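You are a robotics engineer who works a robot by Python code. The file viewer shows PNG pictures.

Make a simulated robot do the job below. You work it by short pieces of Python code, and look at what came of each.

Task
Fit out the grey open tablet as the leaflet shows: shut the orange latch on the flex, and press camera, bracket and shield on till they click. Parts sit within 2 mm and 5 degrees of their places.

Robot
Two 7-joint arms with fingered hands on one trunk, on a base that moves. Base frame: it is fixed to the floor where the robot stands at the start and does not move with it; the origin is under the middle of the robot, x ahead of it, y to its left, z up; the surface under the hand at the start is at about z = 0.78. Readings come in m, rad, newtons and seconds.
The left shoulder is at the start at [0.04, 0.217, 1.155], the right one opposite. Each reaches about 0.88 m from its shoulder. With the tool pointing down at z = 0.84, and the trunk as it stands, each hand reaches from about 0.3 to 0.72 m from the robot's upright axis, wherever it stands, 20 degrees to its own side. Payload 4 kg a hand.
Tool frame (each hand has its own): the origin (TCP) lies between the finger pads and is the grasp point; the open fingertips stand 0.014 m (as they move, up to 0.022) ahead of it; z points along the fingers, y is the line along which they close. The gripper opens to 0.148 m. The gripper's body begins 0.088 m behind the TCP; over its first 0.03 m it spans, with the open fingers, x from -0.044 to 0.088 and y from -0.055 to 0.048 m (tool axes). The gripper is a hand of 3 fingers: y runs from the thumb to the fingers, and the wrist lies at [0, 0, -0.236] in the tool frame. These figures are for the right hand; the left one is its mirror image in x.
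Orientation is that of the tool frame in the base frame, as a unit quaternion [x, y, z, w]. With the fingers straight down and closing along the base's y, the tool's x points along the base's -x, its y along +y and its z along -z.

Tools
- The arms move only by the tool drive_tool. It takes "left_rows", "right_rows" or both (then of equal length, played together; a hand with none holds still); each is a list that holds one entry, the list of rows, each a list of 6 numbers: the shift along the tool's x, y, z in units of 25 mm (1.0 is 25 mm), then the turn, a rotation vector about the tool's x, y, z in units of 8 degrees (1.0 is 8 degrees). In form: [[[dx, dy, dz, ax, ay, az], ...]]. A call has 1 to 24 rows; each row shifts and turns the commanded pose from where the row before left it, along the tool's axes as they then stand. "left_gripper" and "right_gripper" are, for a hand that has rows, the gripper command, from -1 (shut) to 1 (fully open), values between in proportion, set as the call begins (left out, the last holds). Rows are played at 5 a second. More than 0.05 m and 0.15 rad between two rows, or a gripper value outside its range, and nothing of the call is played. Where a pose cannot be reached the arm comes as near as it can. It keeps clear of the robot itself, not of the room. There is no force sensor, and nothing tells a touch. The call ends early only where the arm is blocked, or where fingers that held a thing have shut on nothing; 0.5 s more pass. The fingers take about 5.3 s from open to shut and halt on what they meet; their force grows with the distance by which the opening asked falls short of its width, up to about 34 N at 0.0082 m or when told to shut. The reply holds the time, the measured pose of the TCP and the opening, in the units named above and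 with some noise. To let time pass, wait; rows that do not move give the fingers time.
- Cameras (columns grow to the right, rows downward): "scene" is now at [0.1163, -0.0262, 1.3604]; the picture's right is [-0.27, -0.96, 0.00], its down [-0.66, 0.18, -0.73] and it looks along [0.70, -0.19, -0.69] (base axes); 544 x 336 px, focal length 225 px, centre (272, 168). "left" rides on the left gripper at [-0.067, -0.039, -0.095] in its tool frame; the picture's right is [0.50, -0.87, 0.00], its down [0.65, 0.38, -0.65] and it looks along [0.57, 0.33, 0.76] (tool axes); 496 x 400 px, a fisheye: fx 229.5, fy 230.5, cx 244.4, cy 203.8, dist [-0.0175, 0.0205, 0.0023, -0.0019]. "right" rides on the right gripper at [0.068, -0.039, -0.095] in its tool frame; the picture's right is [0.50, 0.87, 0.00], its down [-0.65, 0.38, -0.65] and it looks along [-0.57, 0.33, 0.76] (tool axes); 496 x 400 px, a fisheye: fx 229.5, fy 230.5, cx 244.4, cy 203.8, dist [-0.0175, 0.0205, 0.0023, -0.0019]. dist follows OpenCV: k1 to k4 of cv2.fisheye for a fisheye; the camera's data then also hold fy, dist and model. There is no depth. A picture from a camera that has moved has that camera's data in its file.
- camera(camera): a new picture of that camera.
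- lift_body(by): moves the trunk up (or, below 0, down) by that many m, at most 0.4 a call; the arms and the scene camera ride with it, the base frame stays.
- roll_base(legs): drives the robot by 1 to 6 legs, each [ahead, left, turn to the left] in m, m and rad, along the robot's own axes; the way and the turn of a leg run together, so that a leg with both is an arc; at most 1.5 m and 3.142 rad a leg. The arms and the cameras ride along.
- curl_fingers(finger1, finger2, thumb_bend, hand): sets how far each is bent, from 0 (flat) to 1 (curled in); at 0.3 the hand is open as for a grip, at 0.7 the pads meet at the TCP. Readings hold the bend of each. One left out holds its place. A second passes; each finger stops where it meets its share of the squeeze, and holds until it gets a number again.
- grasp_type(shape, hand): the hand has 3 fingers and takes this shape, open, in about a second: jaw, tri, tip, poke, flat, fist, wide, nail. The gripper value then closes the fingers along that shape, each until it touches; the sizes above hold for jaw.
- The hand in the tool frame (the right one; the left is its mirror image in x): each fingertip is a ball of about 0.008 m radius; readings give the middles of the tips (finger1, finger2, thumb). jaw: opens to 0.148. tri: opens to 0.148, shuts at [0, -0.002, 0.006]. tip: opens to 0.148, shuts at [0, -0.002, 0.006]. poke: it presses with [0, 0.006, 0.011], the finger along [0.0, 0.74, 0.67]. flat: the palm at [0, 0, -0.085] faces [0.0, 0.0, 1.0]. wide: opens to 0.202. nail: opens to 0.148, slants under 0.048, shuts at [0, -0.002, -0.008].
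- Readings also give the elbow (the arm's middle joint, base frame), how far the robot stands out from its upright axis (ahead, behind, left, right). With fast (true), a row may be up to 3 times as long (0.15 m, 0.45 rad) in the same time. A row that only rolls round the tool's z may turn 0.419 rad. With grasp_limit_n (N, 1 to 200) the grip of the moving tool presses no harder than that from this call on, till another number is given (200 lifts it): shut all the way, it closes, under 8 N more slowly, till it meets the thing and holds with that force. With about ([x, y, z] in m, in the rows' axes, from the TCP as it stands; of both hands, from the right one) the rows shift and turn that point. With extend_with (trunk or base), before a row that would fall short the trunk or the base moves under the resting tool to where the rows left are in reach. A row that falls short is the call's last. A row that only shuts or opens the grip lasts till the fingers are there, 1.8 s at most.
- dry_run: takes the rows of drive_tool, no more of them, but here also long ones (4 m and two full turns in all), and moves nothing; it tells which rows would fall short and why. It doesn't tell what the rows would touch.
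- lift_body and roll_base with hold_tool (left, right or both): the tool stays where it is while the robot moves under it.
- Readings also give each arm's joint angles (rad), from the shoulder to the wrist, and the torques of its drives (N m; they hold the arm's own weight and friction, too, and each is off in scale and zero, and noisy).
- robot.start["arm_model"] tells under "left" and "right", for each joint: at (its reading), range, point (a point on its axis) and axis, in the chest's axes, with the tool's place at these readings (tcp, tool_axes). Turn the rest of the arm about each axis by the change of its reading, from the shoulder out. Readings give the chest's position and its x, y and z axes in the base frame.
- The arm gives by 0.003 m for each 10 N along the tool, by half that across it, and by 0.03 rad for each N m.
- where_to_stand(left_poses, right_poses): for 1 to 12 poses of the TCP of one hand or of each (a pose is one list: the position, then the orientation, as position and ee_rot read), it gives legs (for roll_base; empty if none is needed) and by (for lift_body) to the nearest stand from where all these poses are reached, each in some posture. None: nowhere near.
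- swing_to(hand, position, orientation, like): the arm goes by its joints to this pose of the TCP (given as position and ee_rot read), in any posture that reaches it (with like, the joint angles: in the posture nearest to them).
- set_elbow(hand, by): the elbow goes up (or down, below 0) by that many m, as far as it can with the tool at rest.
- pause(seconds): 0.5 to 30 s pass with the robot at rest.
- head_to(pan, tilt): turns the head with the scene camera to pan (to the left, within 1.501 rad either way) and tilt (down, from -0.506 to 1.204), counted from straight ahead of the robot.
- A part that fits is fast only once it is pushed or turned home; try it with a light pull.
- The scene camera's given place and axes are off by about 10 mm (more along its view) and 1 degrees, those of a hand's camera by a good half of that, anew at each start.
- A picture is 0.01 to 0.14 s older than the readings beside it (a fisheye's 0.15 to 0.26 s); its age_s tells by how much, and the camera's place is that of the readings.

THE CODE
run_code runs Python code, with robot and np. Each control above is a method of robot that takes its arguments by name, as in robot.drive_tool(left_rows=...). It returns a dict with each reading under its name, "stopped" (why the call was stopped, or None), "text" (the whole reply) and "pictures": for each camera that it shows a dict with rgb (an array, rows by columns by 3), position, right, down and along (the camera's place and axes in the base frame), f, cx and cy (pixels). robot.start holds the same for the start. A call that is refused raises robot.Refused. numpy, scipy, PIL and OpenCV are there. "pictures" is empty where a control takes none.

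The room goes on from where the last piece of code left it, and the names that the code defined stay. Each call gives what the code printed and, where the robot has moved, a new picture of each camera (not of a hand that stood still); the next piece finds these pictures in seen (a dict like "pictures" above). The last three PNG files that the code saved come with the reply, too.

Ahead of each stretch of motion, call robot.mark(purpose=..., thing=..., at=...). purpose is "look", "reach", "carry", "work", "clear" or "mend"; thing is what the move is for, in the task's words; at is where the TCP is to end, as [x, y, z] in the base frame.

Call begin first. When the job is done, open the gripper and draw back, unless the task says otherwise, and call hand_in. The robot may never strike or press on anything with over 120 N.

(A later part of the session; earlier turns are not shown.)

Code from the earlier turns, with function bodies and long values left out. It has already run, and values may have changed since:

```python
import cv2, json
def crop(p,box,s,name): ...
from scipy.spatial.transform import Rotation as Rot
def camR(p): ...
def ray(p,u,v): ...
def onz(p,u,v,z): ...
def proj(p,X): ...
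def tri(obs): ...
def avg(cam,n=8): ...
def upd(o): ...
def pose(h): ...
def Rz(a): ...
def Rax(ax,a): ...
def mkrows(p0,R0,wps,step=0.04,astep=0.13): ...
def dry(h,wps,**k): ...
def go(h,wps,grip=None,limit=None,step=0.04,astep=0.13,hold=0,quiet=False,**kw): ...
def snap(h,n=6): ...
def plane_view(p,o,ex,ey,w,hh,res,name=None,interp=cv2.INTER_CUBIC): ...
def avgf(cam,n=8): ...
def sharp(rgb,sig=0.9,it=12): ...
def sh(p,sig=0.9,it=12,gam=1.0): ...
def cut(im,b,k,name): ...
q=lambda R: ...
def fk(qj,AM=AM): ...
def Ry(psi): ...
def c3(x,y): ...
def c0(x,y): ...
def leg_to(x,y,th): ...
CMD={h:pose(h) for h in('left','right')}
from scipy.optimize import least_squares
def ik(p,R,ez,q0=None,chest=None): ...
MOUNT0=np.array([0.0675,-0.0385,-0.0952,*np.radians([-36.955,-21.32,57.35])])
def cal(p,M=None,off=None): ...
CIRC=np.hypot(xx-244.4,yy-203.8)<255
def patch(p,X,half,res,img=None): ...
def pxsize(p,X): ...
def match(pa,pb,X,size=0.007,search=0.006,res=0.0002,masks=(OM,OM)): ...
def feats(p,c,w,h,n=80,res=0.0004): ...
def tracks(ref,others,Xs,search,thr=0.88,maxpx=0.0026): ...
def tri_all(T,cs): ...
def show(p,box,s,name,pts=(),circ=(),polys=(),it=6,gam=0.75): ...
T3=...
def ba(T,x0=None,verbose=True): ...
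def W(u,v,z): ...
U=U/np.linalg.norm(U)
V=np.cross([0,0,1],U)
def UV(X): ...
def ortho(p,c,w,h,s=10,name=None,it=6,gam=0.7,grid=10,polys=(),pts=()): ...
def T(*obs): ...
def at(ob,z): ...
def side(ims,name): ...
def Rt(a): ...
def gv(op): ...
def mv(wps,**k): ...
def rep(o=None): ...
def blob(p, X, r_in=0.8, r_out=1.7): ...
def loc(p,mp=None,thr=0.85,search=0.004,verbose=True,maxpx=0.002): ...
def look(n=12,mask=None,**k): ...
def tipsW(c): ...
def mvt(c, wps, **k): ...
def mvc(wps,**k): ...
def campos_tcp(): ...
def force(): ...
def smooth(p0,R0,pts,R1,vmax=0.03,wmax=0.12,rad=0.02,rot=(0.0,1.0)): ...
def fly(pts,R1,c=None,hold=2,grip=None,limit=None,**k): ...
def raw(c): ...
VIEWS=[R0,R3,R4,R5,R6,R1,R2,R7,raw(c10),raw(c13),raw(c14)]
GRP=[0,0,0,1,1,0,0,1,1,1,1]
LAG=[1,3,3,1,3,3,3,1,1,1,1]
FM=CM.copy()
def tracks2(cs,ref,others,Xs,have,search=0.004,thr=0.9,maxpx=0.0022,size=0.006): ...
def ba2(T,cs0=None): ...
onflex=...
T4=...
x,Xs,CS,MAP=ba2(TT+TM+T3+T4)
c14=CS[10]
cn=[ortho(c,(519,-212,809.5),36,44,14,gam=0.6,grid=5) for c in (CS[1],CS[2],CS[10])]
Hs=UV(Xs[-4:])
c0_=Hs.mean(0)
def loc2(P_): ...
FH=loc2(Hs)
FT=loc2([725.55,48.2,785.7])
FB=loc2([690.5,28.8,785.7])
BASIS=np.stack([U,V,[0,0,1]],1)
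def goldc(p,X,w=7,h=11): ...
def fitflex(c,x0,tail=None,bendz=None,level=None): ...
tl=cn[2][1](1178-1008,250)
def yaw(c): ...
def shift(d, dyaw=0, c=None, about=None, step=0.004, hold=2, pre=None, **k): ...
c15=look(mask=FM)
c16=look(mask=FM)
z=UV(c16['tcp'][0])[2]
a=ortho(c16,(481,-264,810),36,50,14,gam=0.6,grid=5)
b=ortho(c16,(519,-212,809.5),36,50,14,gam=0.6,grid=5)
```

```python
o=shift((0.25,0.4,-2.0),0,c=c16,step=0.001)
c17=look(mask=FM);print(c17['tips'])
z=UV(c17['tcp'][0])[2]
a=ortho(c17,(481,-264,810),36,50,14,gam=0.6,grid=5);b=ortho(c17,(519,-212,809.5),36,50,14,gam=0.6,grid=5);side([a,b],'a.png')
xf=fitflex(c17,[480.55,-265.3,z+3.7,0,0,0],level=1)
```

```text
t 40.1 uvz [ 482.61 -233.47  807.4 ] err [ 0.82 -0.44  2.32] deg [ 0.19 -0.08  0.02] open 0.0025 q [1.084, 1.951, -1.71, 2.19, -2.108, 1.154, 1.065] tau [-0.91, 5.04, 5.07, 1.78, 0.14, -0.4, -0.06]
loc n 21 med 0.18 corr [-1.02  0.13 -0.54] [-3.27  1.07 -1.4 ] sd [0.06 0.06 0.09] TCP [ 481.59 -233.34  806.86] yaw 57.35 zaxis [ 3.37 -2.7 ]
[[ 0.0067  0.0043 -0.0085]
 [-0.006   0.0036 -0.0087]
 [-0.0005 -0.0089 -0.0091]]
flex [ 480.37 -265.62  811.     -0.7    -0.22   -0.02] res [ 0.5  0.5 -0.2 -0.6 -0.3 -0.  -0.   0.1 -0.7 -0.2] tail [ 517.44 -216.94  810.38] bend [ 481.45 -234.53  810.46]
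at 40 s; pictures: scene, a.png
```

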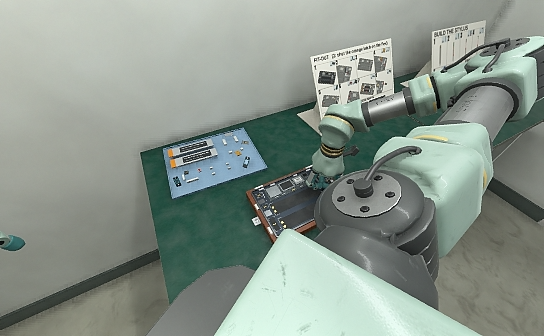

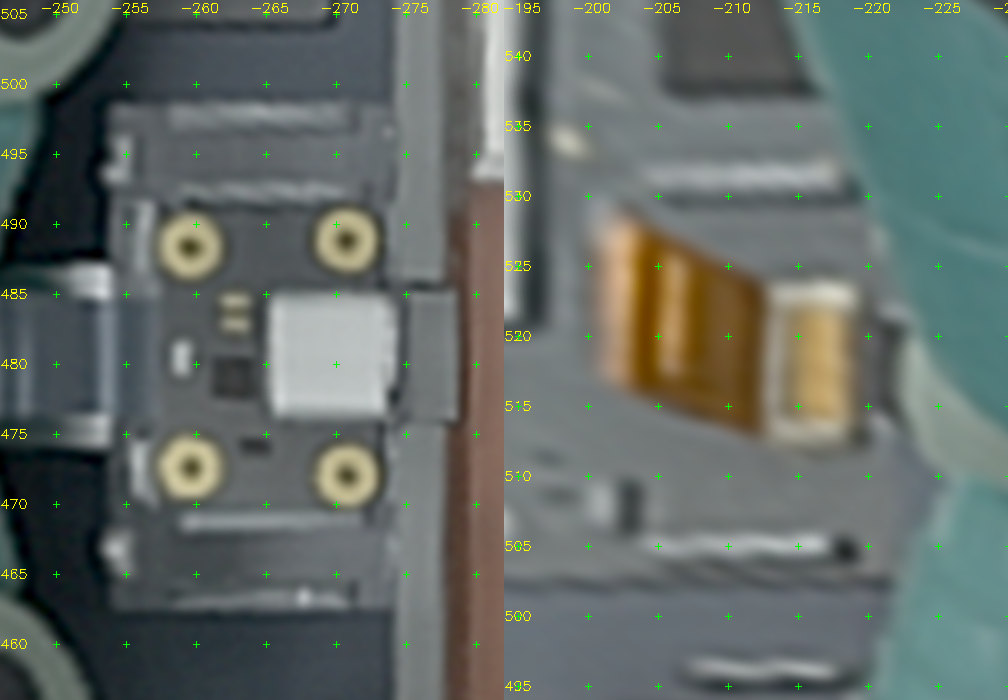

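```python
o=shift((0,0,1.2),hold=0)
robot.mark(purpose='clear',thing='flex',at=W(481.6,-233.3,807).tolist())
o=mvc([],grip=gv(0.015),hold=3)
c18=look(mask=FM);print(c18['tips'])
a=ortho(c18,(481,-264,810),36,50,14,gam=0.6,grid=5);b=ortho(c18,(519,-212,809.5),36,50,14,gam=0.6,grid=5);side([a,b],'a.png')
xf=fitflex(c18,[480.55,-265.3,809.5,0,0,0],level=1)
show(c18,(150,100,330,260),7,'b.png');
```

```text
t 40.7 uvz [ 482.63 -233.57  807.4 ] err [ 0.84 -0.54  1.12] deg [ 0.19 -0.08  0.02] open 0.0025 q [1.084, 1.951, -1.71, 2.19, -2.107, 1.154, 1.063] tau [-1.22, 6.06, 5.08, 1.65, 0.16, -0.42, -0.08]
t 42.5 uvz [ 482.65 -233.16  807.1 ] err [ 0.86 -0.13  0.82] deg [ 0.19 -0.08  0.02] open 0.0145 q [1.086, 1.951, -1.712, 2.192, -2.108, 1.152, 1.066] tau [-1.18, 6.8, 5.51, 1.75, 0.1, 0.03, -0.1]
loc n 21 med 0.18 corr [-0.79  0.   -1.64] [-2.11  2.65 -0.32] sd [0.05 0.05 0.08] TCP [ 481.86 -233.16  805.46] yaw 57.41 zaxis [ 1.78 -1.53]
[[ 0.012   0.0062 -0.0088]
 [-0.0109  0.0076 -0.0103]
 [ 0.0006 -0.0138 -0.0086]]
flex [ 480.79 -265.62  810.23   -0.44    0.63    0.31] res [-0.2  0.6  0.2 -0.4  0.  -0.4 -0.1  0.3 -0.4  0.6] tail [ 517.58 -216.72  809.28] bend [ 481.69 -234.51  809.81]
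at 43 s; pictures: scene, right, a.png, b.png
```

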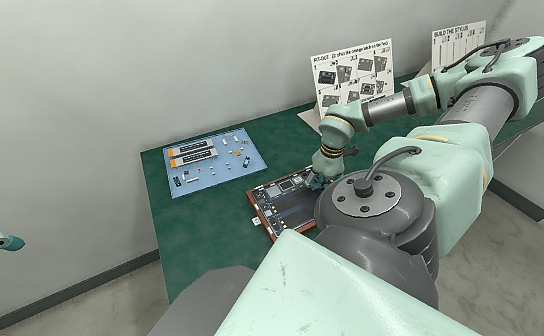

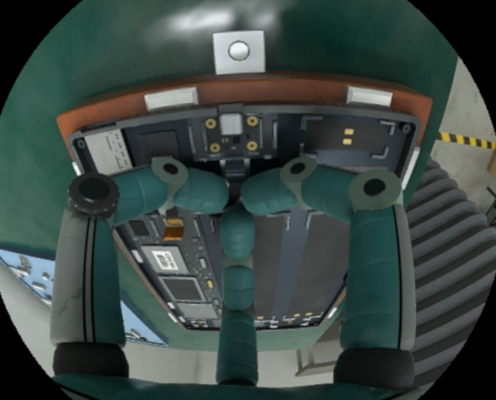

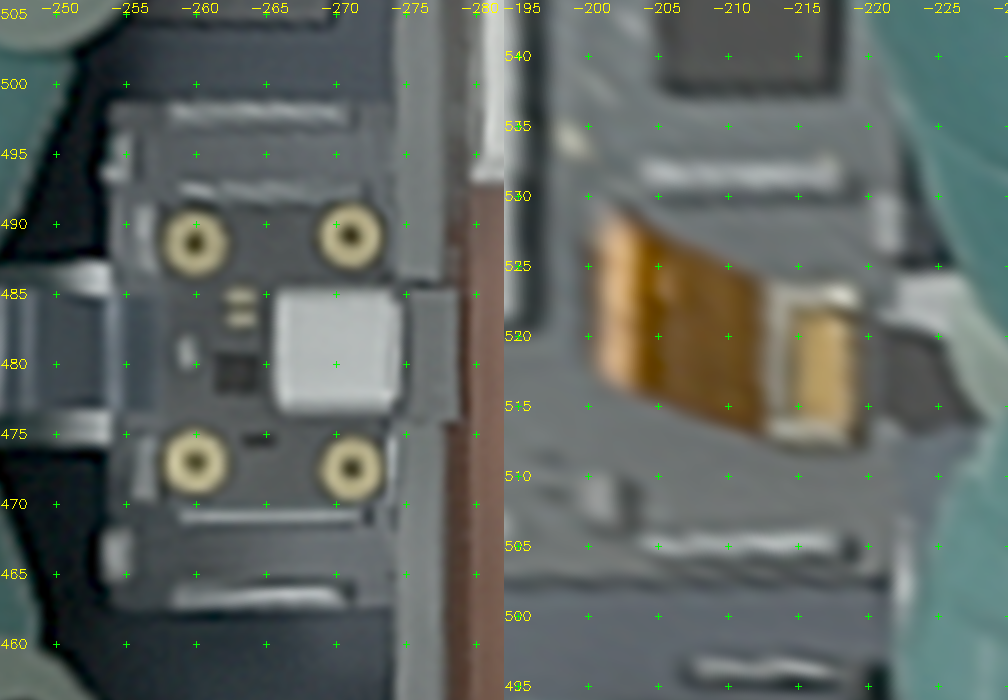

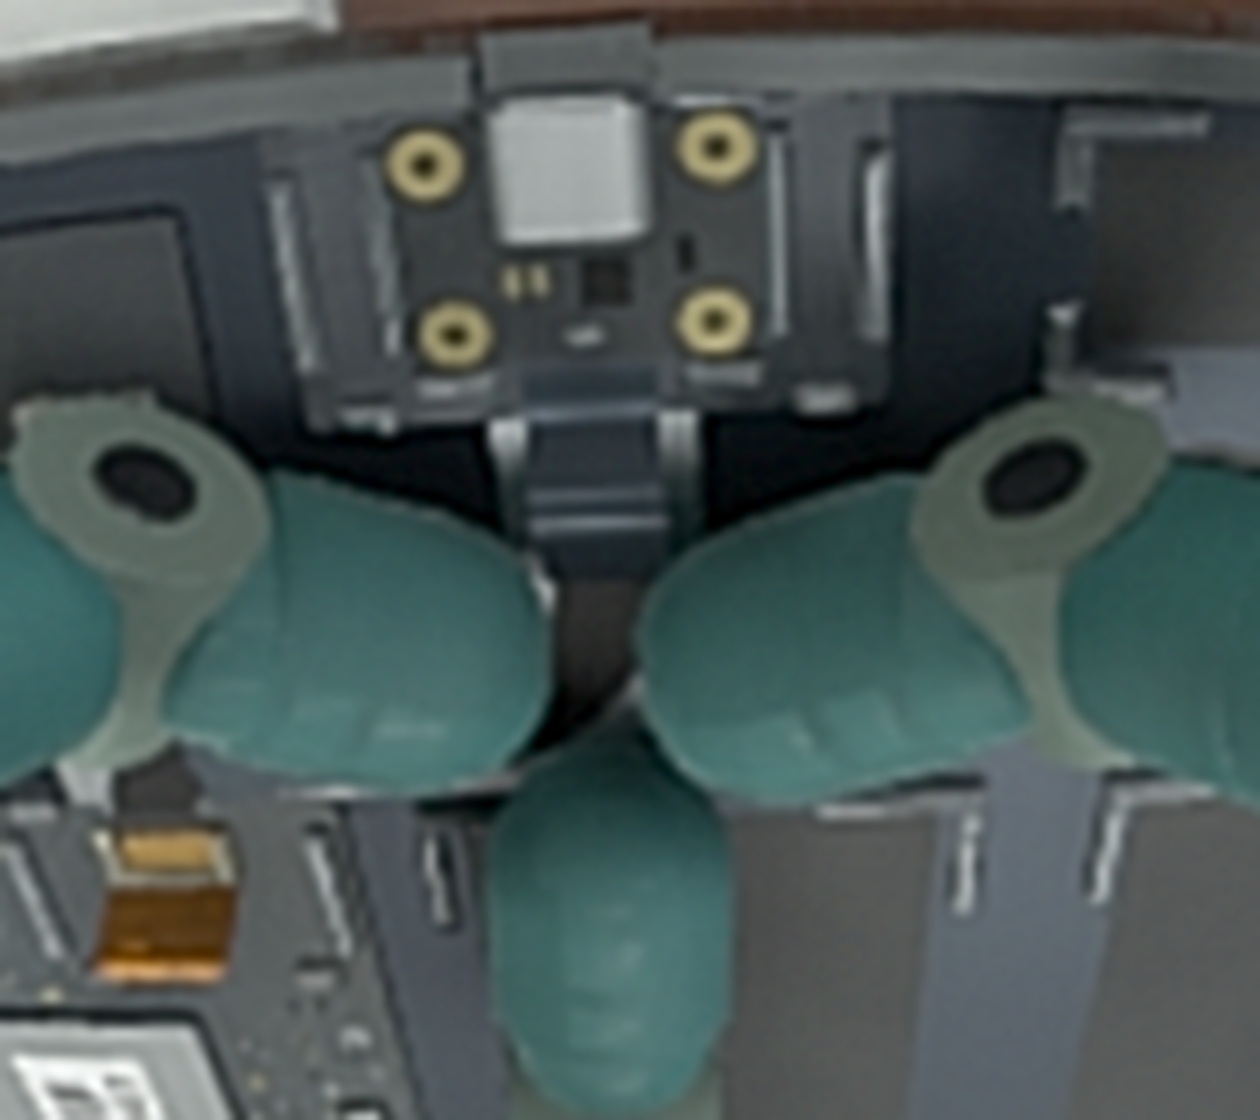

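```python
print(T(cn[0][1](95,352),cn[1][1](722-504,288),b[1](619-504,305)))
print(T(cn[0][1](250,322),cn[1][1](778-504,322),b[1](765-504,358)))
def tip_pose(ctr,R,tip): return W(*ctr)-R@np.array(tip)
Rl=Rax(U,-10)@Rt(60)
tip2=[-0.0173,0.010,-0.008]
for k in ([0.0173,0.01,-0.008],tip2,[0,-0.02,-0.008]): print(UV(Rl@k))
pt=UV(tip_pose((518,-199.5,829),Rl,tip2));print(pt)
robot.mark(purpose='reach',thing='orange latch',at=W(*pt).tolist())
o=fly([(481.9,-233.2,828),(pt[0],pt[1],829),tuple(pt)],Rl,c=c18,grip=gv(0.024),vmax=0.012,rad=0.01,rot=(0.25,0.9))
c19=look();print([UV(t) for t in tipsW(c19)])
xf=fitflex(c19,[480.55,-265.3,809.8,0,0,0],level=1)
show(c19,(150,30,350,250),6,'b.png',circ=[(tipsW(c19)[1],0.008)]);
```

```text
(array([ 518.  , -211.33,  817.61]), array([0.2, 0.4, 0.5]))
(array([ 517.96, -213.63,  810.58]), array([0.4, 0.5, 0.2]))
[-17.31  -8.44   9.61]
[-0.01 21.07  4.41]
[17.32 -8.46  9.61]
[ 518.01 -220.57  824.59]
t 44.7 uvz [ 519.11 -219.27  826.  ] err [1.1  1.3  1.41] deg [0.16 0.21 0.12] open 0.0258 q [0.993, 1.808, -1.491, 2.196, -2.29, 1.48, 1.087] tau [1.8, 8.12, 6.05, 1.24, 0.02, 0.07, -0.01]
loc n 17 med 0.31 corr [-1.68 -0.12 -1.39] [-1.43  1.05 -0.49] sd [0.05 0.05 0.12] TCP [ 517.43 -219.39  824.61] yaw 59.75 zaxis [  -4.31 -172.32]
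[array([ 500.63, -227.88,  834.4 ]), array([ 516.99, -197.92,  828.68]), array([ 534.76, -227.82,  834.74])]
flex [ 480.87 -265.54  810.      0.15    0.44    0.25] res [-0.3  0.2  0.5  0.  -0.1  0.1 -0.2 -0.4  0.2  0.4] tail [ 517.72 -216.67  809.68] bend [ 481.81 -234.43  809.91]
at 45 s; pictures: scene, right, b.png
```

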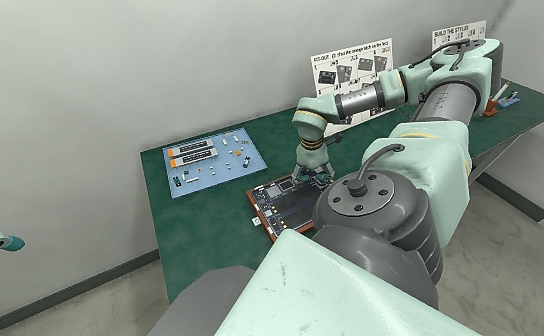

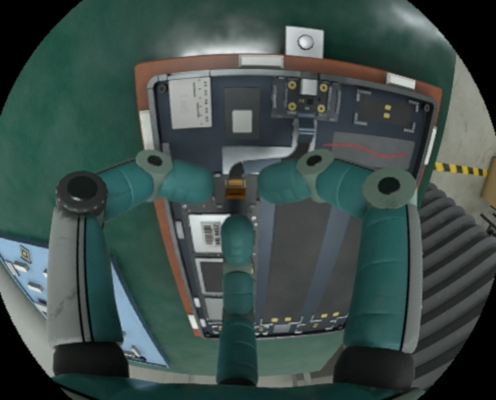

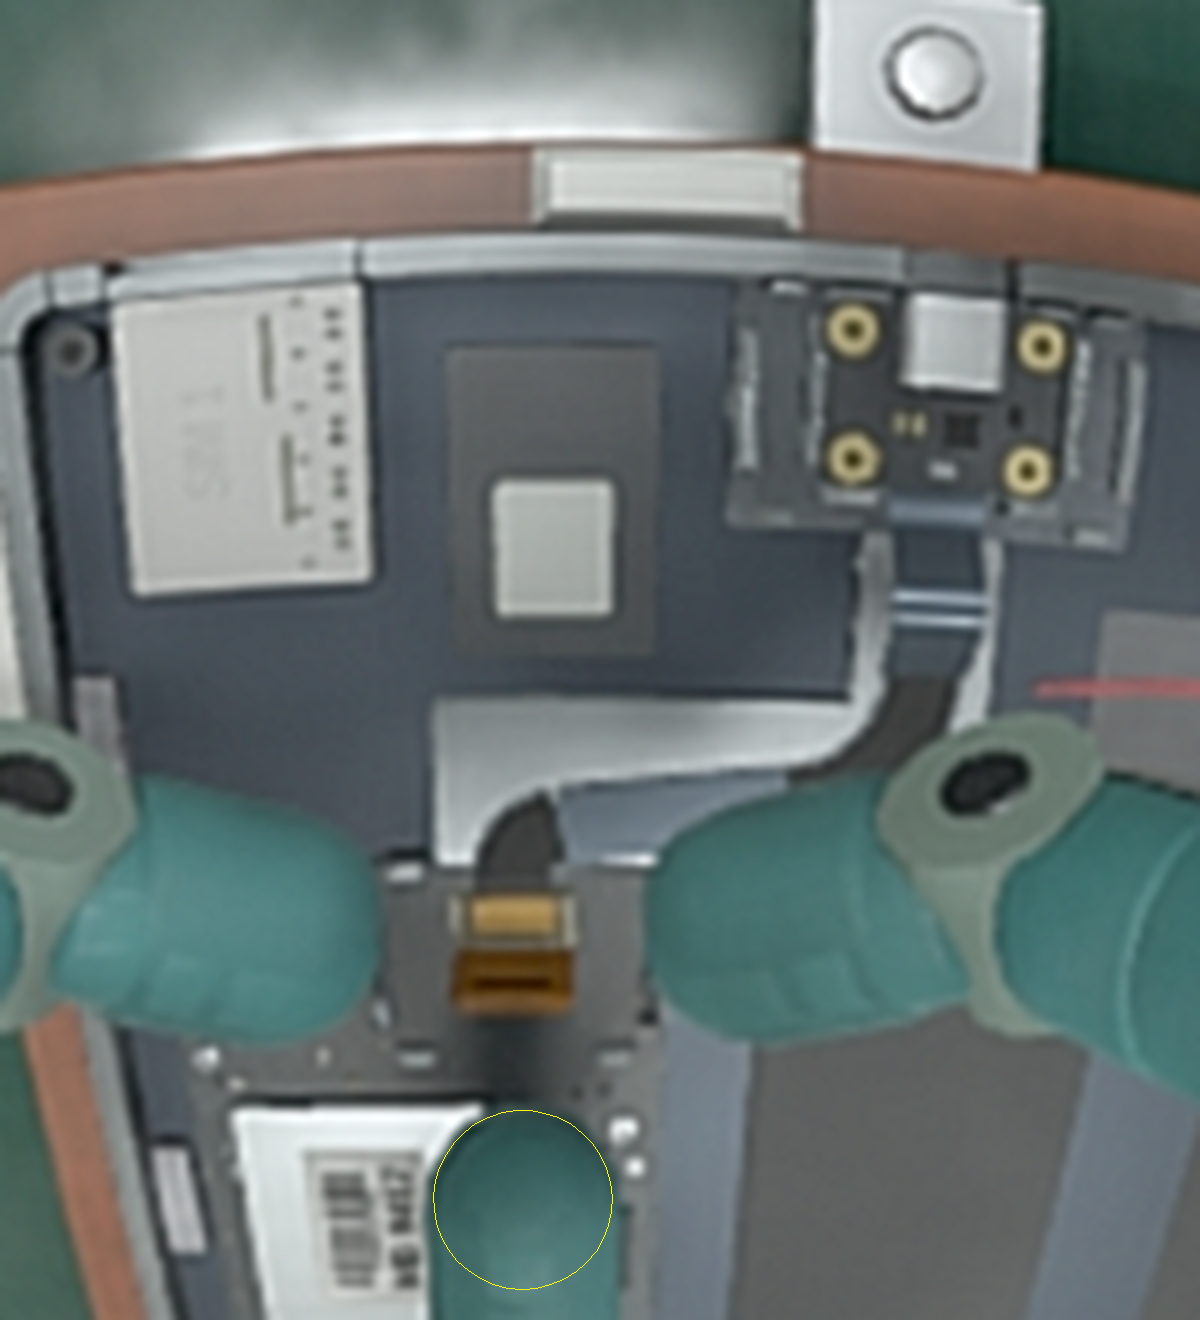

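```python
def tipmove(c,i,pts,hold=2,**k):
    CMD['right']=(c['tcp'][0].copy(),c['tcp'][1].copy());p,R=CMD['right']
    off=p-tipsW(c)[i]
    return mvc([(W(*q_[:3])+off,R,q_[3]*1e-3) for q_ in pts],hold=hold,**k)
robot.mark(purpose='work',thing='orange latch',at=W(518,-239,814.5).tolist())
o=tipmove(c19,1,[(518,-200.5,820.8,3),(518,-211,820.6,2.2)])
c20=look();print([UV(t) for t in tipsW(c20)])
show(c20,(180,130,300,250),9,'b.png',circ=[(tipsW(c20)[1],0.008)]);
```

```text
t 47.3 uvz [ 520.34 -233.39  816.2 ] err [ 1.9  -0.91 -0.34] deg [ 0.08 -0.06  0.03] open 0.0258 q [0.981, 1.822, -1.518, 2.161, -2.274, 1.419, 1.073] tau [1.78, 8.31, 6.62, 1.35, -0.07, 0.26, -0.08]
loc n 15 med 0.25 corr [-1.95  0.12 -0.12] [-1.06  0.95 -2.37] sd [0.05 0.05 0.12] TCP [ 518.39 -233.27  816.08] yaw 59.64 zaxis [  -4.54 -171.95]
[array([ 501.57, -241.73,  825.86]), array([ 518.61, -211.88,  820.37]), array([ 535.7 , -241.73,  826.21])]
at 47 s; pictures: scene, right, b.png
```

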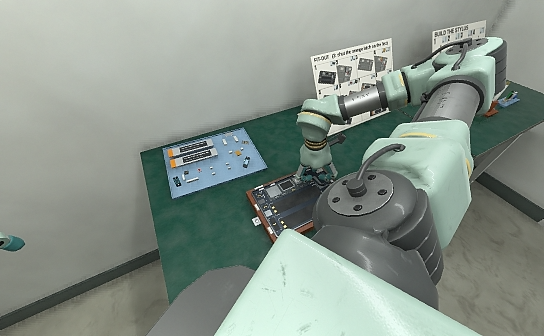

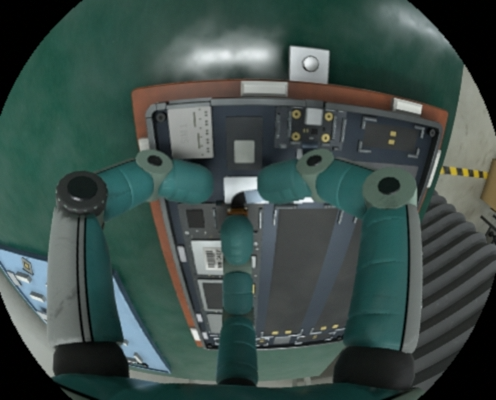

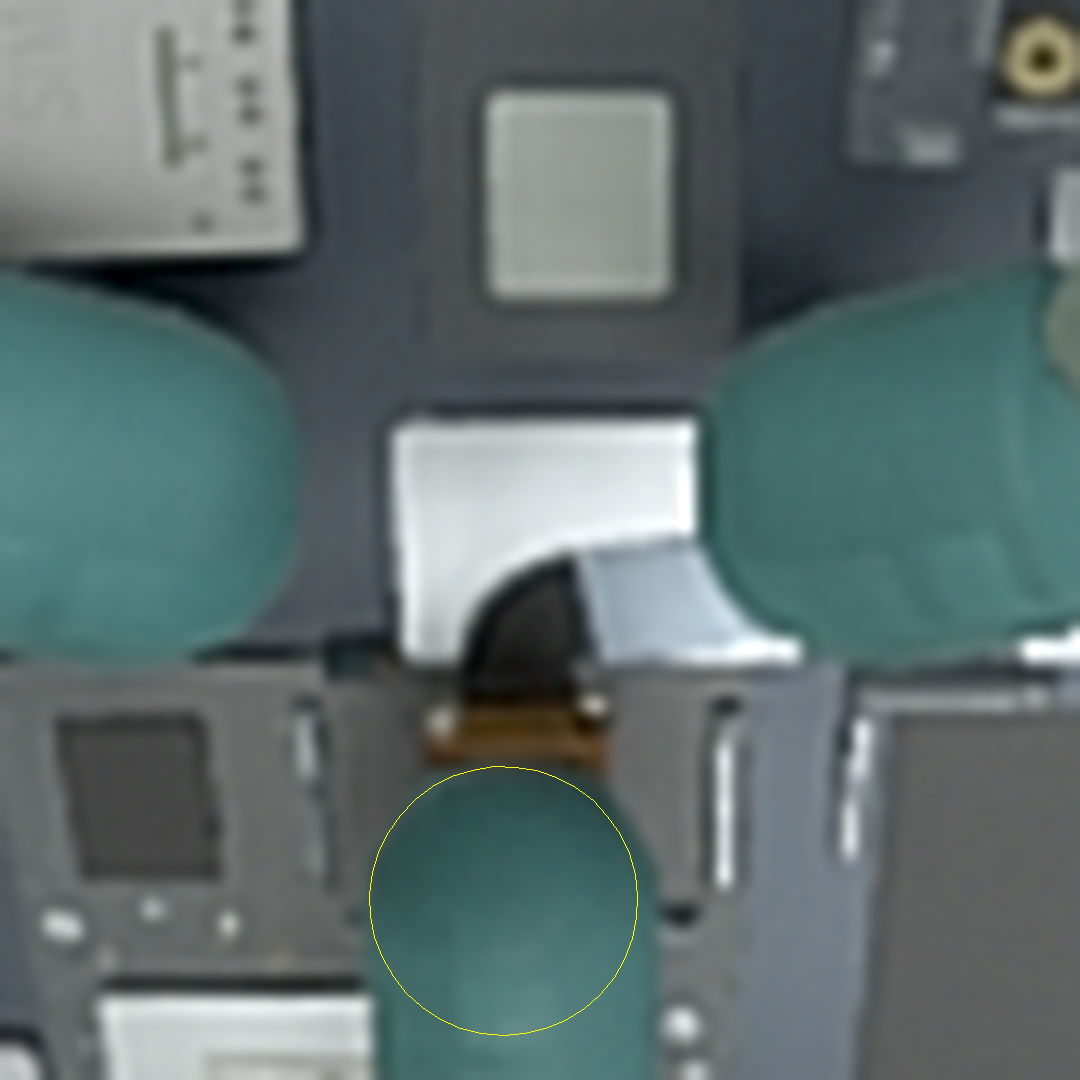

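```python
o=tipmove(c20,1,[(518.4,-217.5,820.3,2.2),(518.4,-218.2,817.0,1.2)])
c21=look();print([UV(t) for t in tipsW(c21)],c21['tips'][1])
show(c21,(180,130,300,250),9,'b.png',circ=[(tipsW(c21)[1],0.008)]);
for i,c in enumerate((CS[4],CS[8])):
    globals()['br%d'%i]=ortho(c,(775,-62,788),70,70,10,grid=10)
side([br0,br1],'a.png')
ortho(CS[4],(830,-50,787),170,170,6,'c.png',grid=20);
```

```text
t 49.0 uvz [ 519.85 -238.36  814.7 ] err [1.67 1.22 1.99] deg [ 0.06 -0.05  0.14] open 0.0258 q [1.021, 1.829, -1.562, 2.15, -2.274, 1.414, 1.054] tau [0.88, 8.09, 6.05, 1.32, -0.09, 0.1, 0.0]
loc n 13 med 0.24 corr [-1.51 -0.04 -0.16] [-0.12  0.86 -1.72] sd [0.07 0.06 0.14] TCP [ 518.34 -238.41  814.54] yaw 59.68 zaxis [  -4.34 -171.03]
[array([ 501.52, -246.89,  824.31]), array([ 517.9 , -218.14,  819.04]), array([ 535.66, -246.87,  824.66])] [-0.0164  0.01   -0.0079]
at 49 s; pictures: scene, right, b.png, a.png, c.png
```

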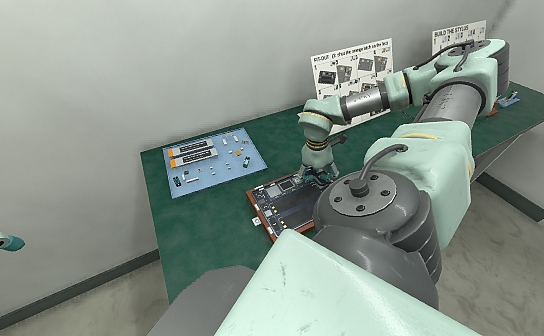

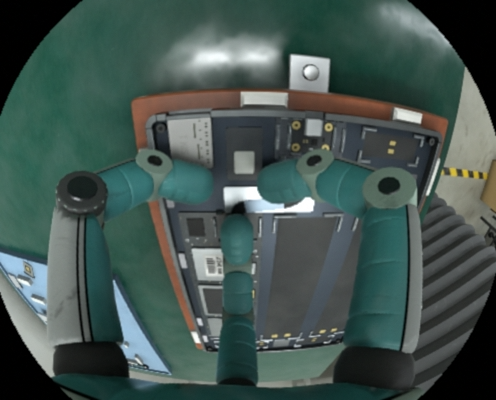

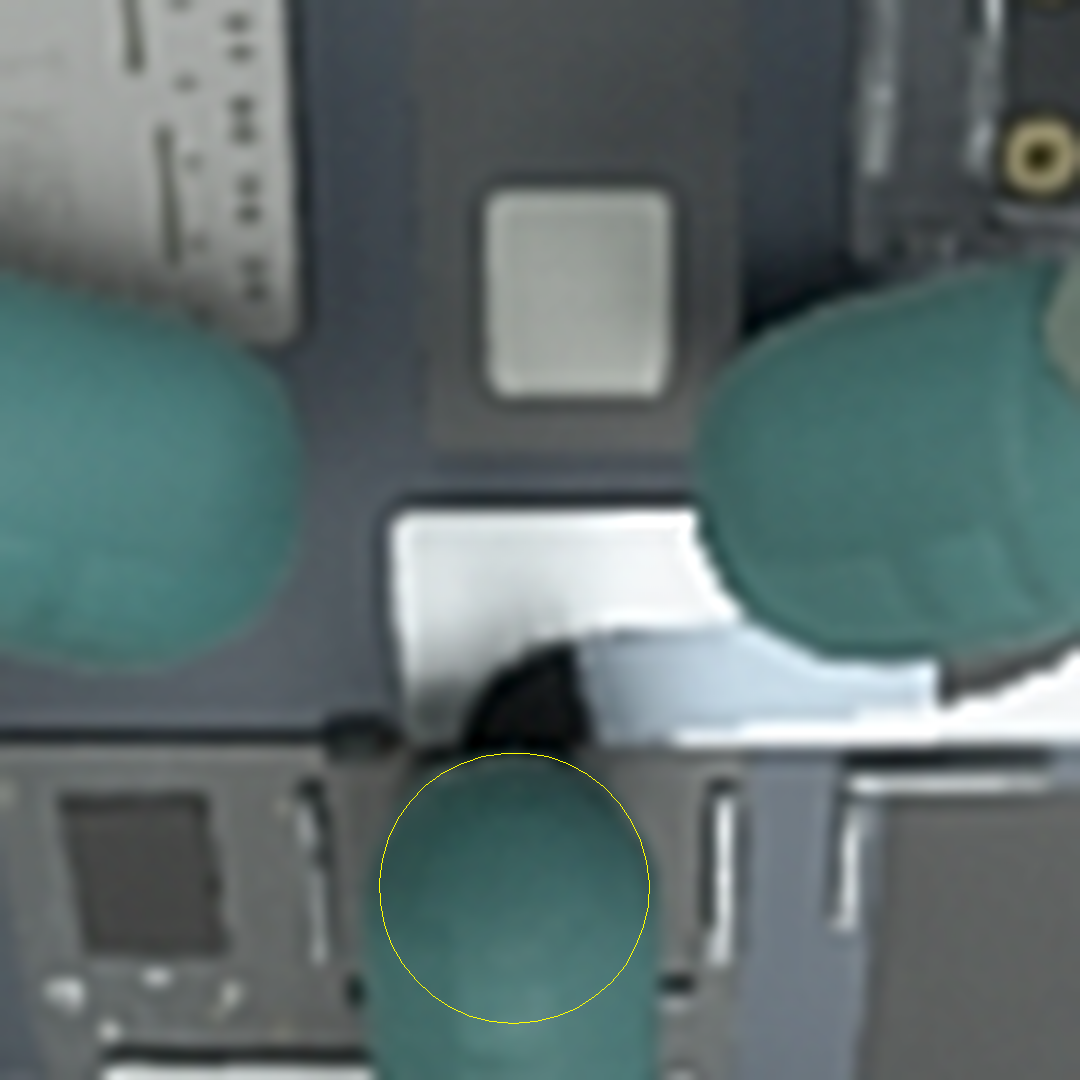

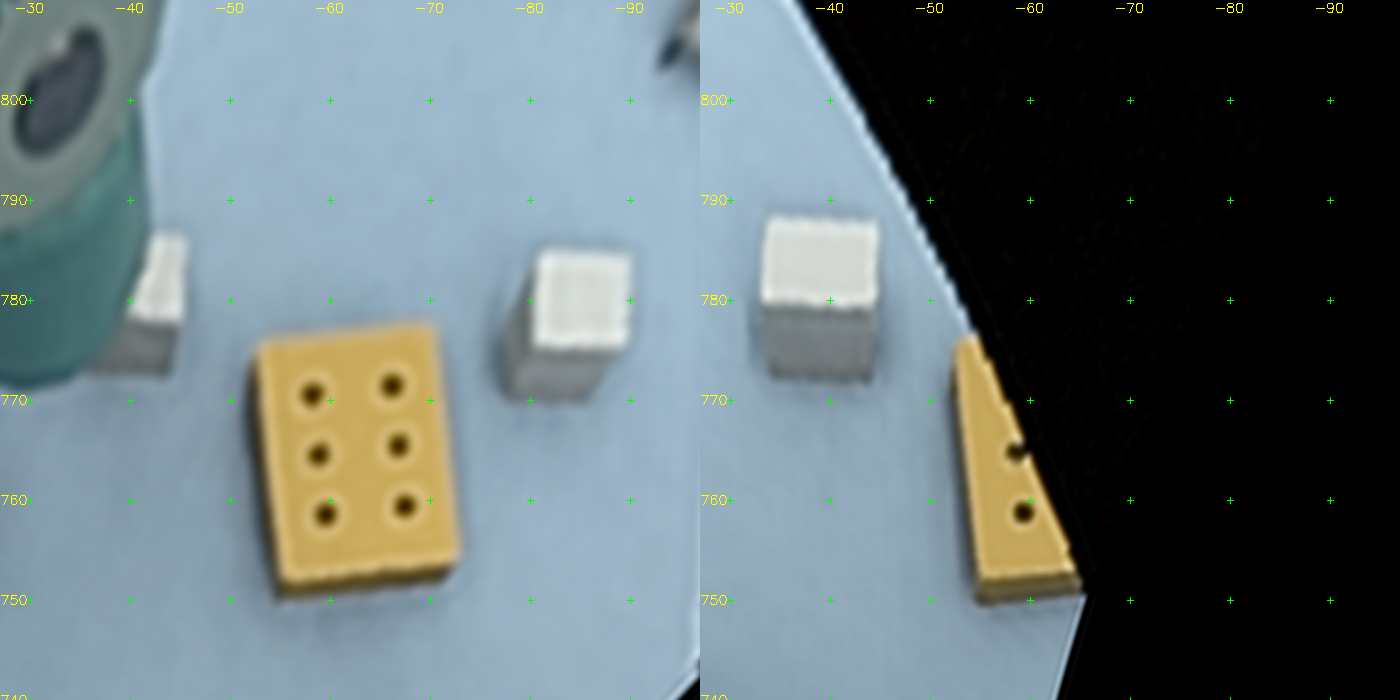

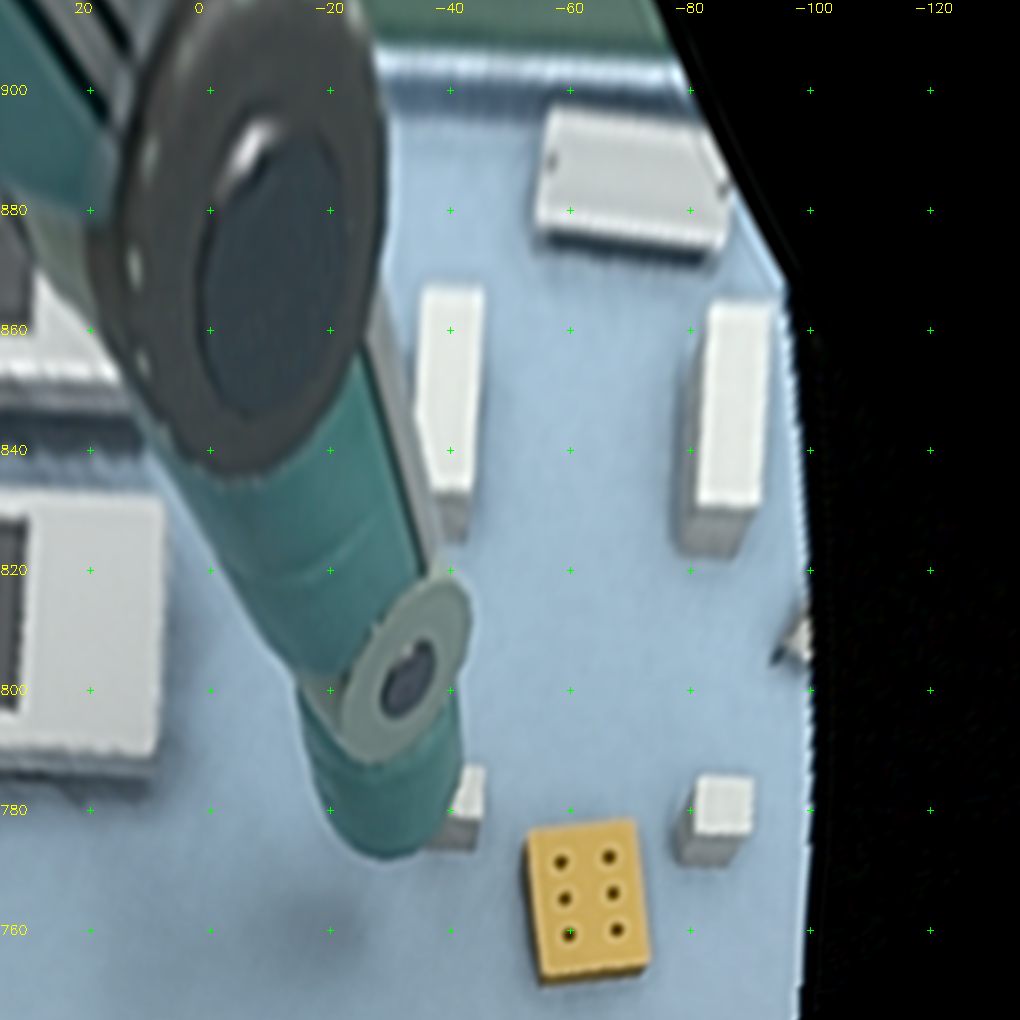

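```python
robot.mark(purpose='clear',thing='orange latch',at=W(525,-215,828).tolist())
o=fly([(518.3,-238.4,824),(525,-215,828)],Rt(48),c=c21,grip=gv(0.03),vmax=0.012,rad=0.008,rot=(0.2,1))
c22=look()
a=ortho(c22,(500,-240,810),90,70,13,'a.png',gam=0.6,grid=10)
xf=fitflex(c22,[480.8,-265.5,809.8,0,0,0],level=1)
print([T(blob(c22,X),blob(c19,X),blob(c18,X))[0] for X in FH+xf[:3]])
```

```text
t 50.6 uvz [ 526.71 -214.79  826.5 ] err [ 1.71  0.21 -1.5 ] deg [ 0.31 -0.09  0.22] open 0.03 q [1.107, 1.871, -1.578, 2.115, -2.061, 1.307, 1.154] tau [1.16, 7.41, 6.38, 0.96, 0.15, -0.03, -0.1]
loc n 15 med 0.26 corr [-0.87 -1.85  0.42] [-2.99 -0.48 -0.62] sd [0.07 0.05 0.13] TCP [ 525.84 -216.64  826.92] yaw 48.18 zaxis [2.   2.46]
flex [ 480.88 -265.49  809.83   -0.08    0.84    0.3 ] res [-0.2  0.6  0.6 -0.3 -0.2 -0.  -0.2 -0.3 -0.1  0.8] tail [ 517.67 -216.6   809.04] bend [ 481.78 -234.39  809.6 ]
[array([ 488.63, -259.92,  809.86]), array([ 489.15, -271.04,  809.92]), array([ 473.01, -259.98,  810.  ]), array([ 472.57, -271.09,  809.91])]
at 51 s; pictures: scene, right, a.png
```

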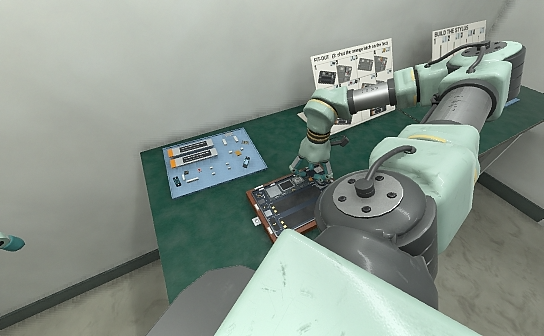

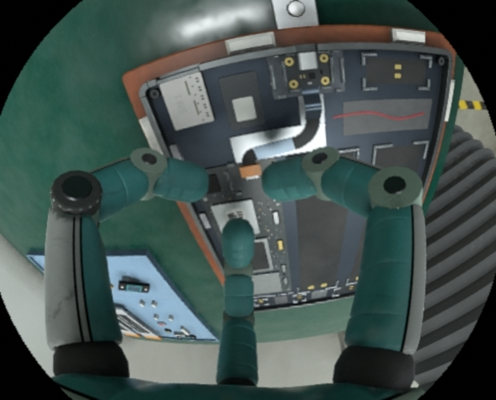

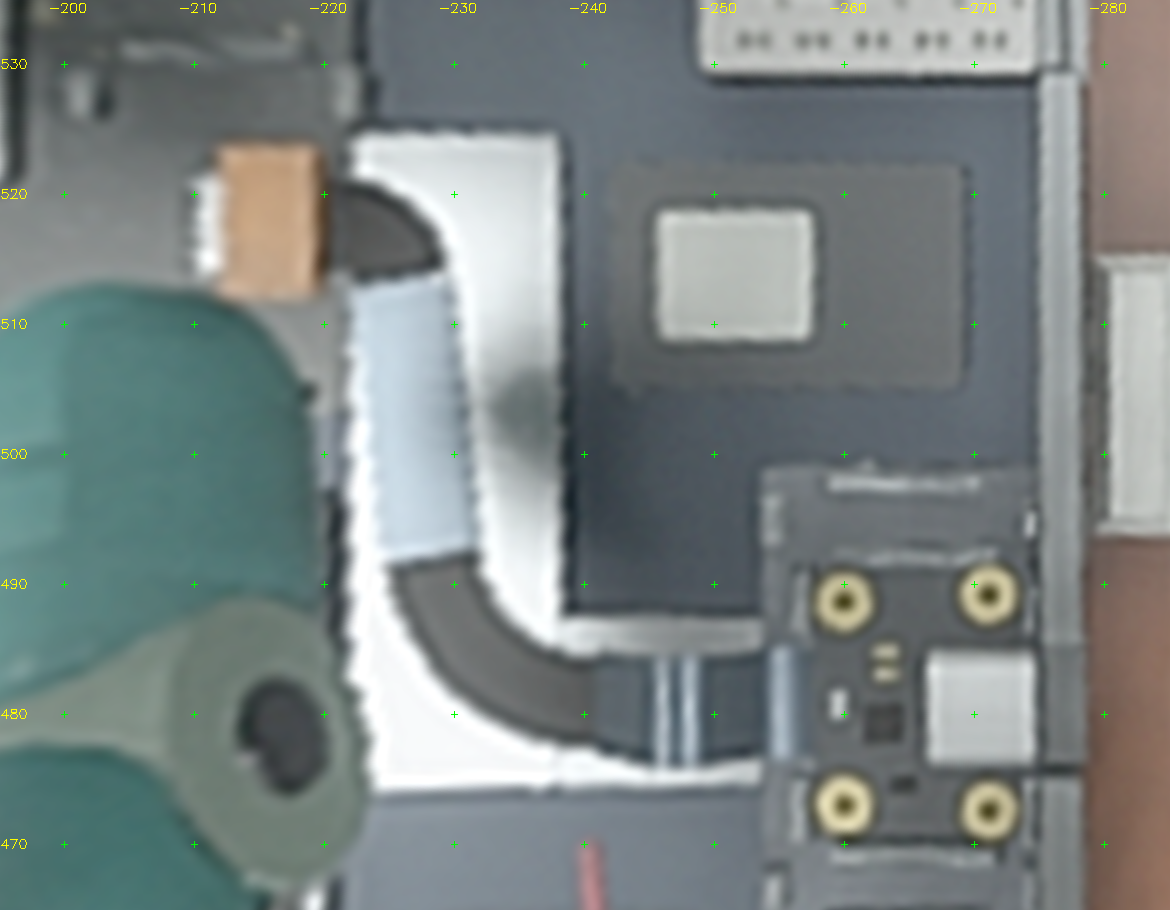

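```python
robot.mark(purpose='reach',thing='bracket',at=W(766.6,-62.6,786).tolist())
o=fly([(560,-195,834),(764,-63,822),(766.6,-62.6,801)],Rt(-23.7),c=c22,vmax=0.035,wmax=0.14,rot=(0,0.92))
OMID=np.full((400,496),255,np.uint8)
for poly in ([(45,170),(130,144),(165,144),(218,165),(218,208),(140,205),(100,232),(112,390),(42,390)],[(216,210),(260,210),(262,390),(213,390)],[(255,165),(300,144),(335,142),(425,166),(425,390),(338,390),(358,228),(255,208)],[(0,372),(496,372),(496,400),(0,400)]):
    cv2.fillPoly(OMID,[np.array(poly,np.int32)],0)
OMID[~CIRC]=0
c23=look(mask=OMID)
ortho(c23,(760,-62,788),90,80,12,'a.png');
ortho(c23,(860,-70,787),170,170,6,'b.png',grid=20);
```

```text
t 54.1 uvz [767.78 -62.37 802.  ] err [1.18 0.23 1.  ] deg [0.01 0.11 0.17] open 0.03 q [1.223, 1.087, -1.393, 1.218, -2.178, 1.665, 2.124] tau [12.95, 4.5, 6.83, 1.17, 0.07, 0.0, -0.1]
loc n 2 med 1.65 corr [-0.39  1.37  0.24] [0.12 0.02 1.71] sd [0.37 0.13 0.66] TCP [767.4  -61.   802.24] yaw -23.43 zaxis [-2.01  0.34]
at 54 s; pictures: scene, right, a.png, b.png
```

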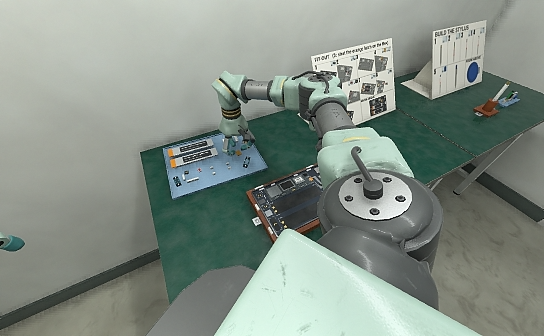

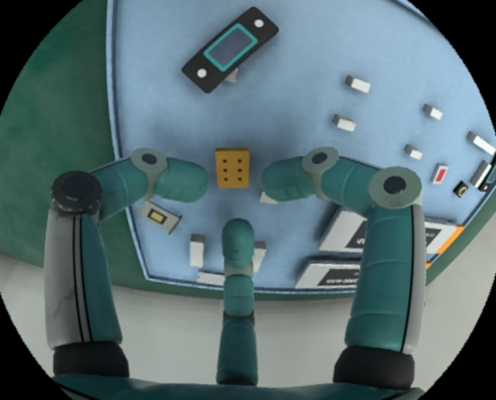

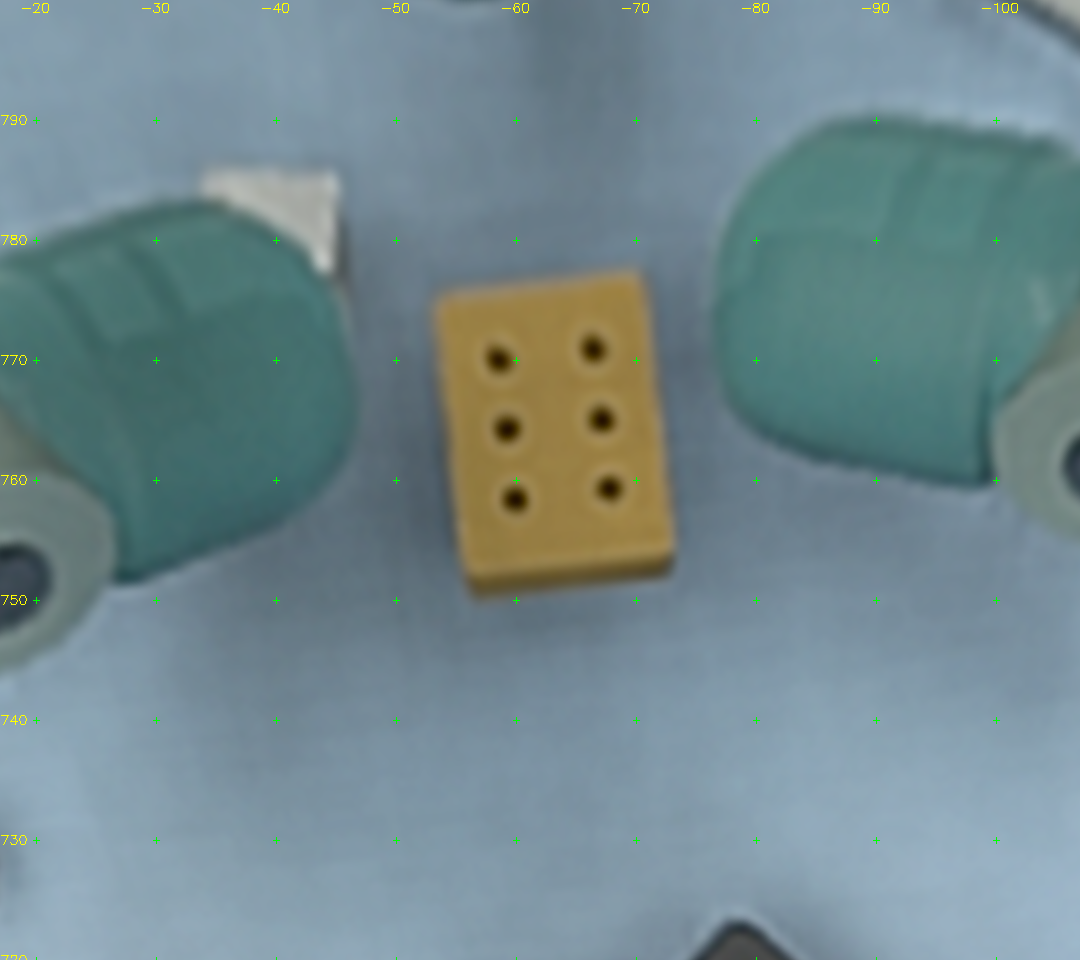

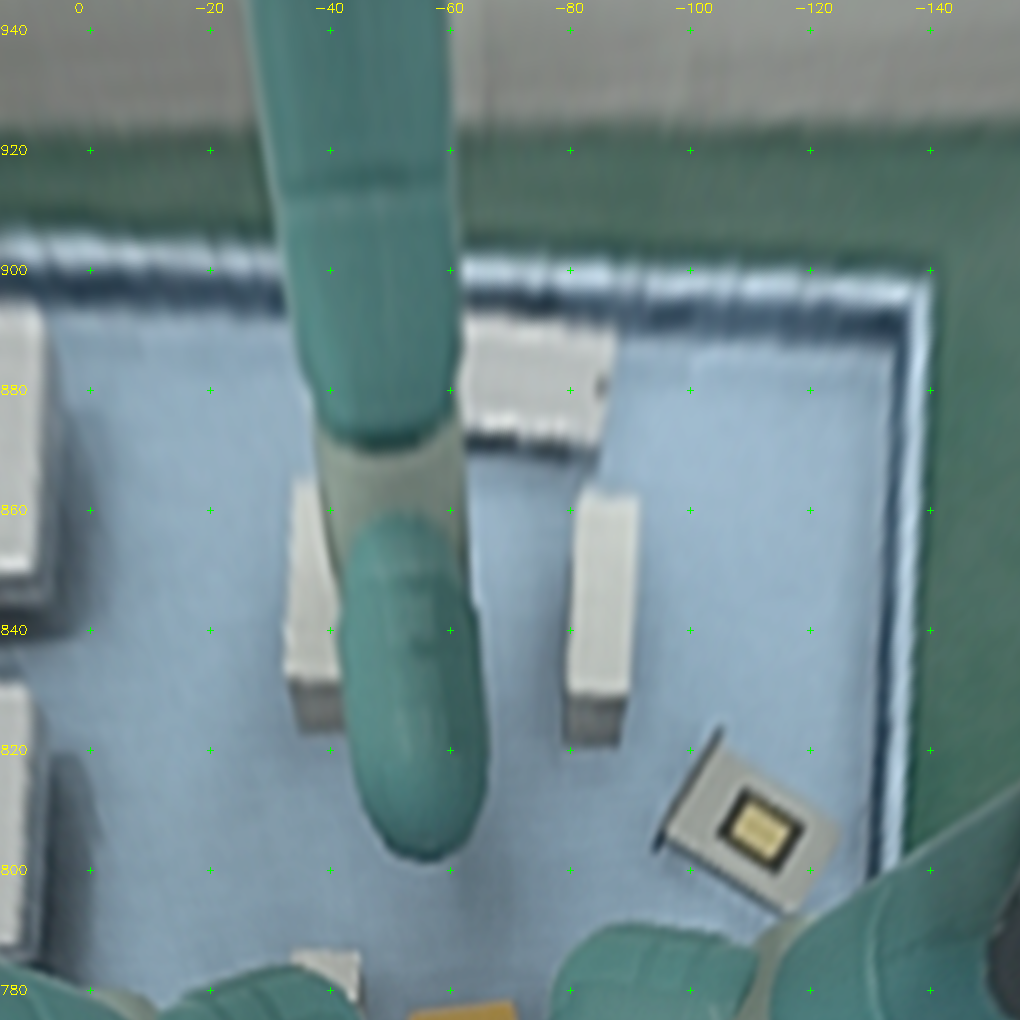

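```python
def dot(p,X,r=1.0,sign=-1,S=2.0):
    res=0.05e-3;n=int(2*r/0.05);s_=int(S/0.05)
    A=patch(p,W(*X),n+s_,res);g=A.mean(-1)*sign
    yy,xx=np.mgrid[-n:n+1,-n:n+1]*0.05;rr=np.hypot(xx,yy);k=np.exp(-rr**2/(2*(0.8*r)**2));m=rr<2*r;k=((k-k[m].mean())*m).astype(np.float32)
    c=cv2.matchTemplate(g,k,cv2.TM_CCORR);j,i=np.unravel_index(c.argmax(),c.shape)
    return (p,*proj(p,W(X[0]-(j-s_)*.05,X[1]-(i-s_)*.05,X[2])))
r23=cal(raw(c23));print(UV(r23['tcp'][0]),UV(campos_tcp()))
BH=np.array([[a_,b_,0] for a_ in(-6,0,6) for b_ in(-4,4)],float)
Pw=BH@Rz(6.3).T+[765,-62.8,788]
for X in Pw: print(T(dot(CS[4],X),dot(r23,X+[0,-1.5,0])),at(dot(r23,X+[0,-1.5,0]),788.5),at(dot(CS[4],X),788.5))
print(T(dot(CS[4],Pw[1]),dot(CS[8],Pw[1]),dot(CS[9],Pw[1])))
# extend the tray map with this view
VIEWS=VIEWS[:11]+[raw(c19),raw(c22),raw(c23)];GRP=GRP[:11]+[1,1,1];LAG=LAG[:11]+[1,1,1]
for v_ in VIEWS[11:]: v_['mask']=OMID
cs=CS[:11]+[dict(c19,mask=OMID),dict(c22,mask=OMID),r23]
def busy(X):
    u,v,_=UV(X);return (460<u<528 and -276<v<-198 and not(u>500 and v<-240))
TT=[]
for ref in (12,11,10,2,1):
    TT+=tracks2(cs,ref,[0,1,2,7,10,11,12],[X for X in feats(cs[ref],W(487,-160,807),0.32,0.2,170) if not busy(X)],TT)
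TM=[]
for ref in (13,8,7,4,3):
    Xs_=feats(cs[ref],W(780,30,788),0.36,0.28,200)
    TM+=tracks2(cs,ref,[0,3,4,7,8,9,13],[X for X in Xs_ if not onflex(X)],TM,search=0.006,thr=0.88)
T6=[[W(*X),[(4,np.array(dot(CS[4],X)[1:])),(13,np.array(dot(r23,X+[0,-1.5,0])[1:]))]+([(i,np.array(dot(CS[i],X)[1:])) for i in(8,9)] if k==1 else [])] for k,X in enumerate(Pw)]
x,Xs,CS,MAP=ba2(TT+TM+T3+T4+T6);MOUNT=MOUNT0+x[:6];print(UV(Xs[-10:]),len(MAP),UV(CS[13]['tcp'][0]))
MAP=[m for m in MAP if not onflex(m[0])]
```

```text
[767.78 -62.37 802.  ] [766.94 -61.23 800.95]
(array([762.74, -69.31, 782.62]), array([0.1, 0.1])) [759.18 -69.17 788.5 ] [759.05 -67.37 788.5 ]
(array([761.89, -61.05, 782.55]), array([0.1, 0.2])) [758.31 -61.36 788.5 ] [758.23 -59.45 788.5 ]
(array([768.91, -68.61, 782.65]), array([0.3, 0.3])) [764.92 -68.52 788.5 ] [765.09 -66.71 788.5 ]
(array([768.08, -60.36, 782.55]), array([0.1, 0.2])) [764.14 -60.7  788.5 ] [764.17 -58.79 788.5 ]
(array([774.98, -67.87, 782.8 ]), array([0.3, 0.3])) [770.75 -67.81 788.5 ] [771.03 -66.06 788.5 ]
(array([774.23, -59.66, 782.57]), array([0.3, 0.3])) [769.88 -60.05 788.5 ] [770.16 -58.14 788.5 ]
(array([757.69, -59.23, 789.24]), array([0.1, 0.3, 0.4]))
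[ -3.8054   6.3661   3.7348 -11.4651   3.0201   5.8896] 
sd [0.303  0.2826 0.4615 1.1405 1.2853 1.7507] 
 [[ 0.24  0.01  0.06  0.65  0.55  0.26]
 [ 0.   -0.    0.    0.   -0.    0.  ]
 [ 0.2   0.08  0.56  0.56 -0.22 -1.23]
 [-0.4   0.42 -2.33  1.02  3.81  1.75]
 [ 0.8  -1.38  0.06 -0.16 -0.17 14.2 ]
 [ 0.07 -0.06  0.25 -1.3  -0.15  2.32]
 [ 0.24 -1.14 -1.18 -0.56  0.54  1.01]
 [-1.09  0.44 -0.46 -0.79 -1.39 -0.4 ]
 [-0.36 -0.21 -1.58 -0.69  2.96  1.96]
 [ 0.13  0.12  1.08  0.74  1.44 -1.66]
 [-0.37 -0.73 -0.03  0.62 -0.09 -0.89]
 [ 0.31  0.35 -1.42 -0.01  0.75  0.71]
 [ 1.1   0.31  0.18  0.59 -0.61  0.22]
 [-0.71  0.42 -1.65  0.84  0.32 -0.89]
 [-0.06 -1.36  0.19 -3.62 -0.42  0.03]
 [-0.58  1.09  1.44  0.5  -0.74 -1.33]] 
med 0.08373770918986218 n per view [61 26 57 20 46 37 35 32 30 29 28 47 33 36]
[[698.52   3.   786.24]
 [699.45  -8.12 786.46]
 [682.91   2.25 786.35]
 [682.93  -8.88 786.28]
 [759.01 -68.25 788.51]
 [758.18 -60.28 788.52]
 [764.94 -67.6  788.5 ]
 [764.07 -59.65 788.62]
 [770.79 -66.91 788.65]
 [769.97 -59.   788.62]] 134 [767.01 -61.41 803.44]
at 54 s; pictures: none, as the robot has not moved
```

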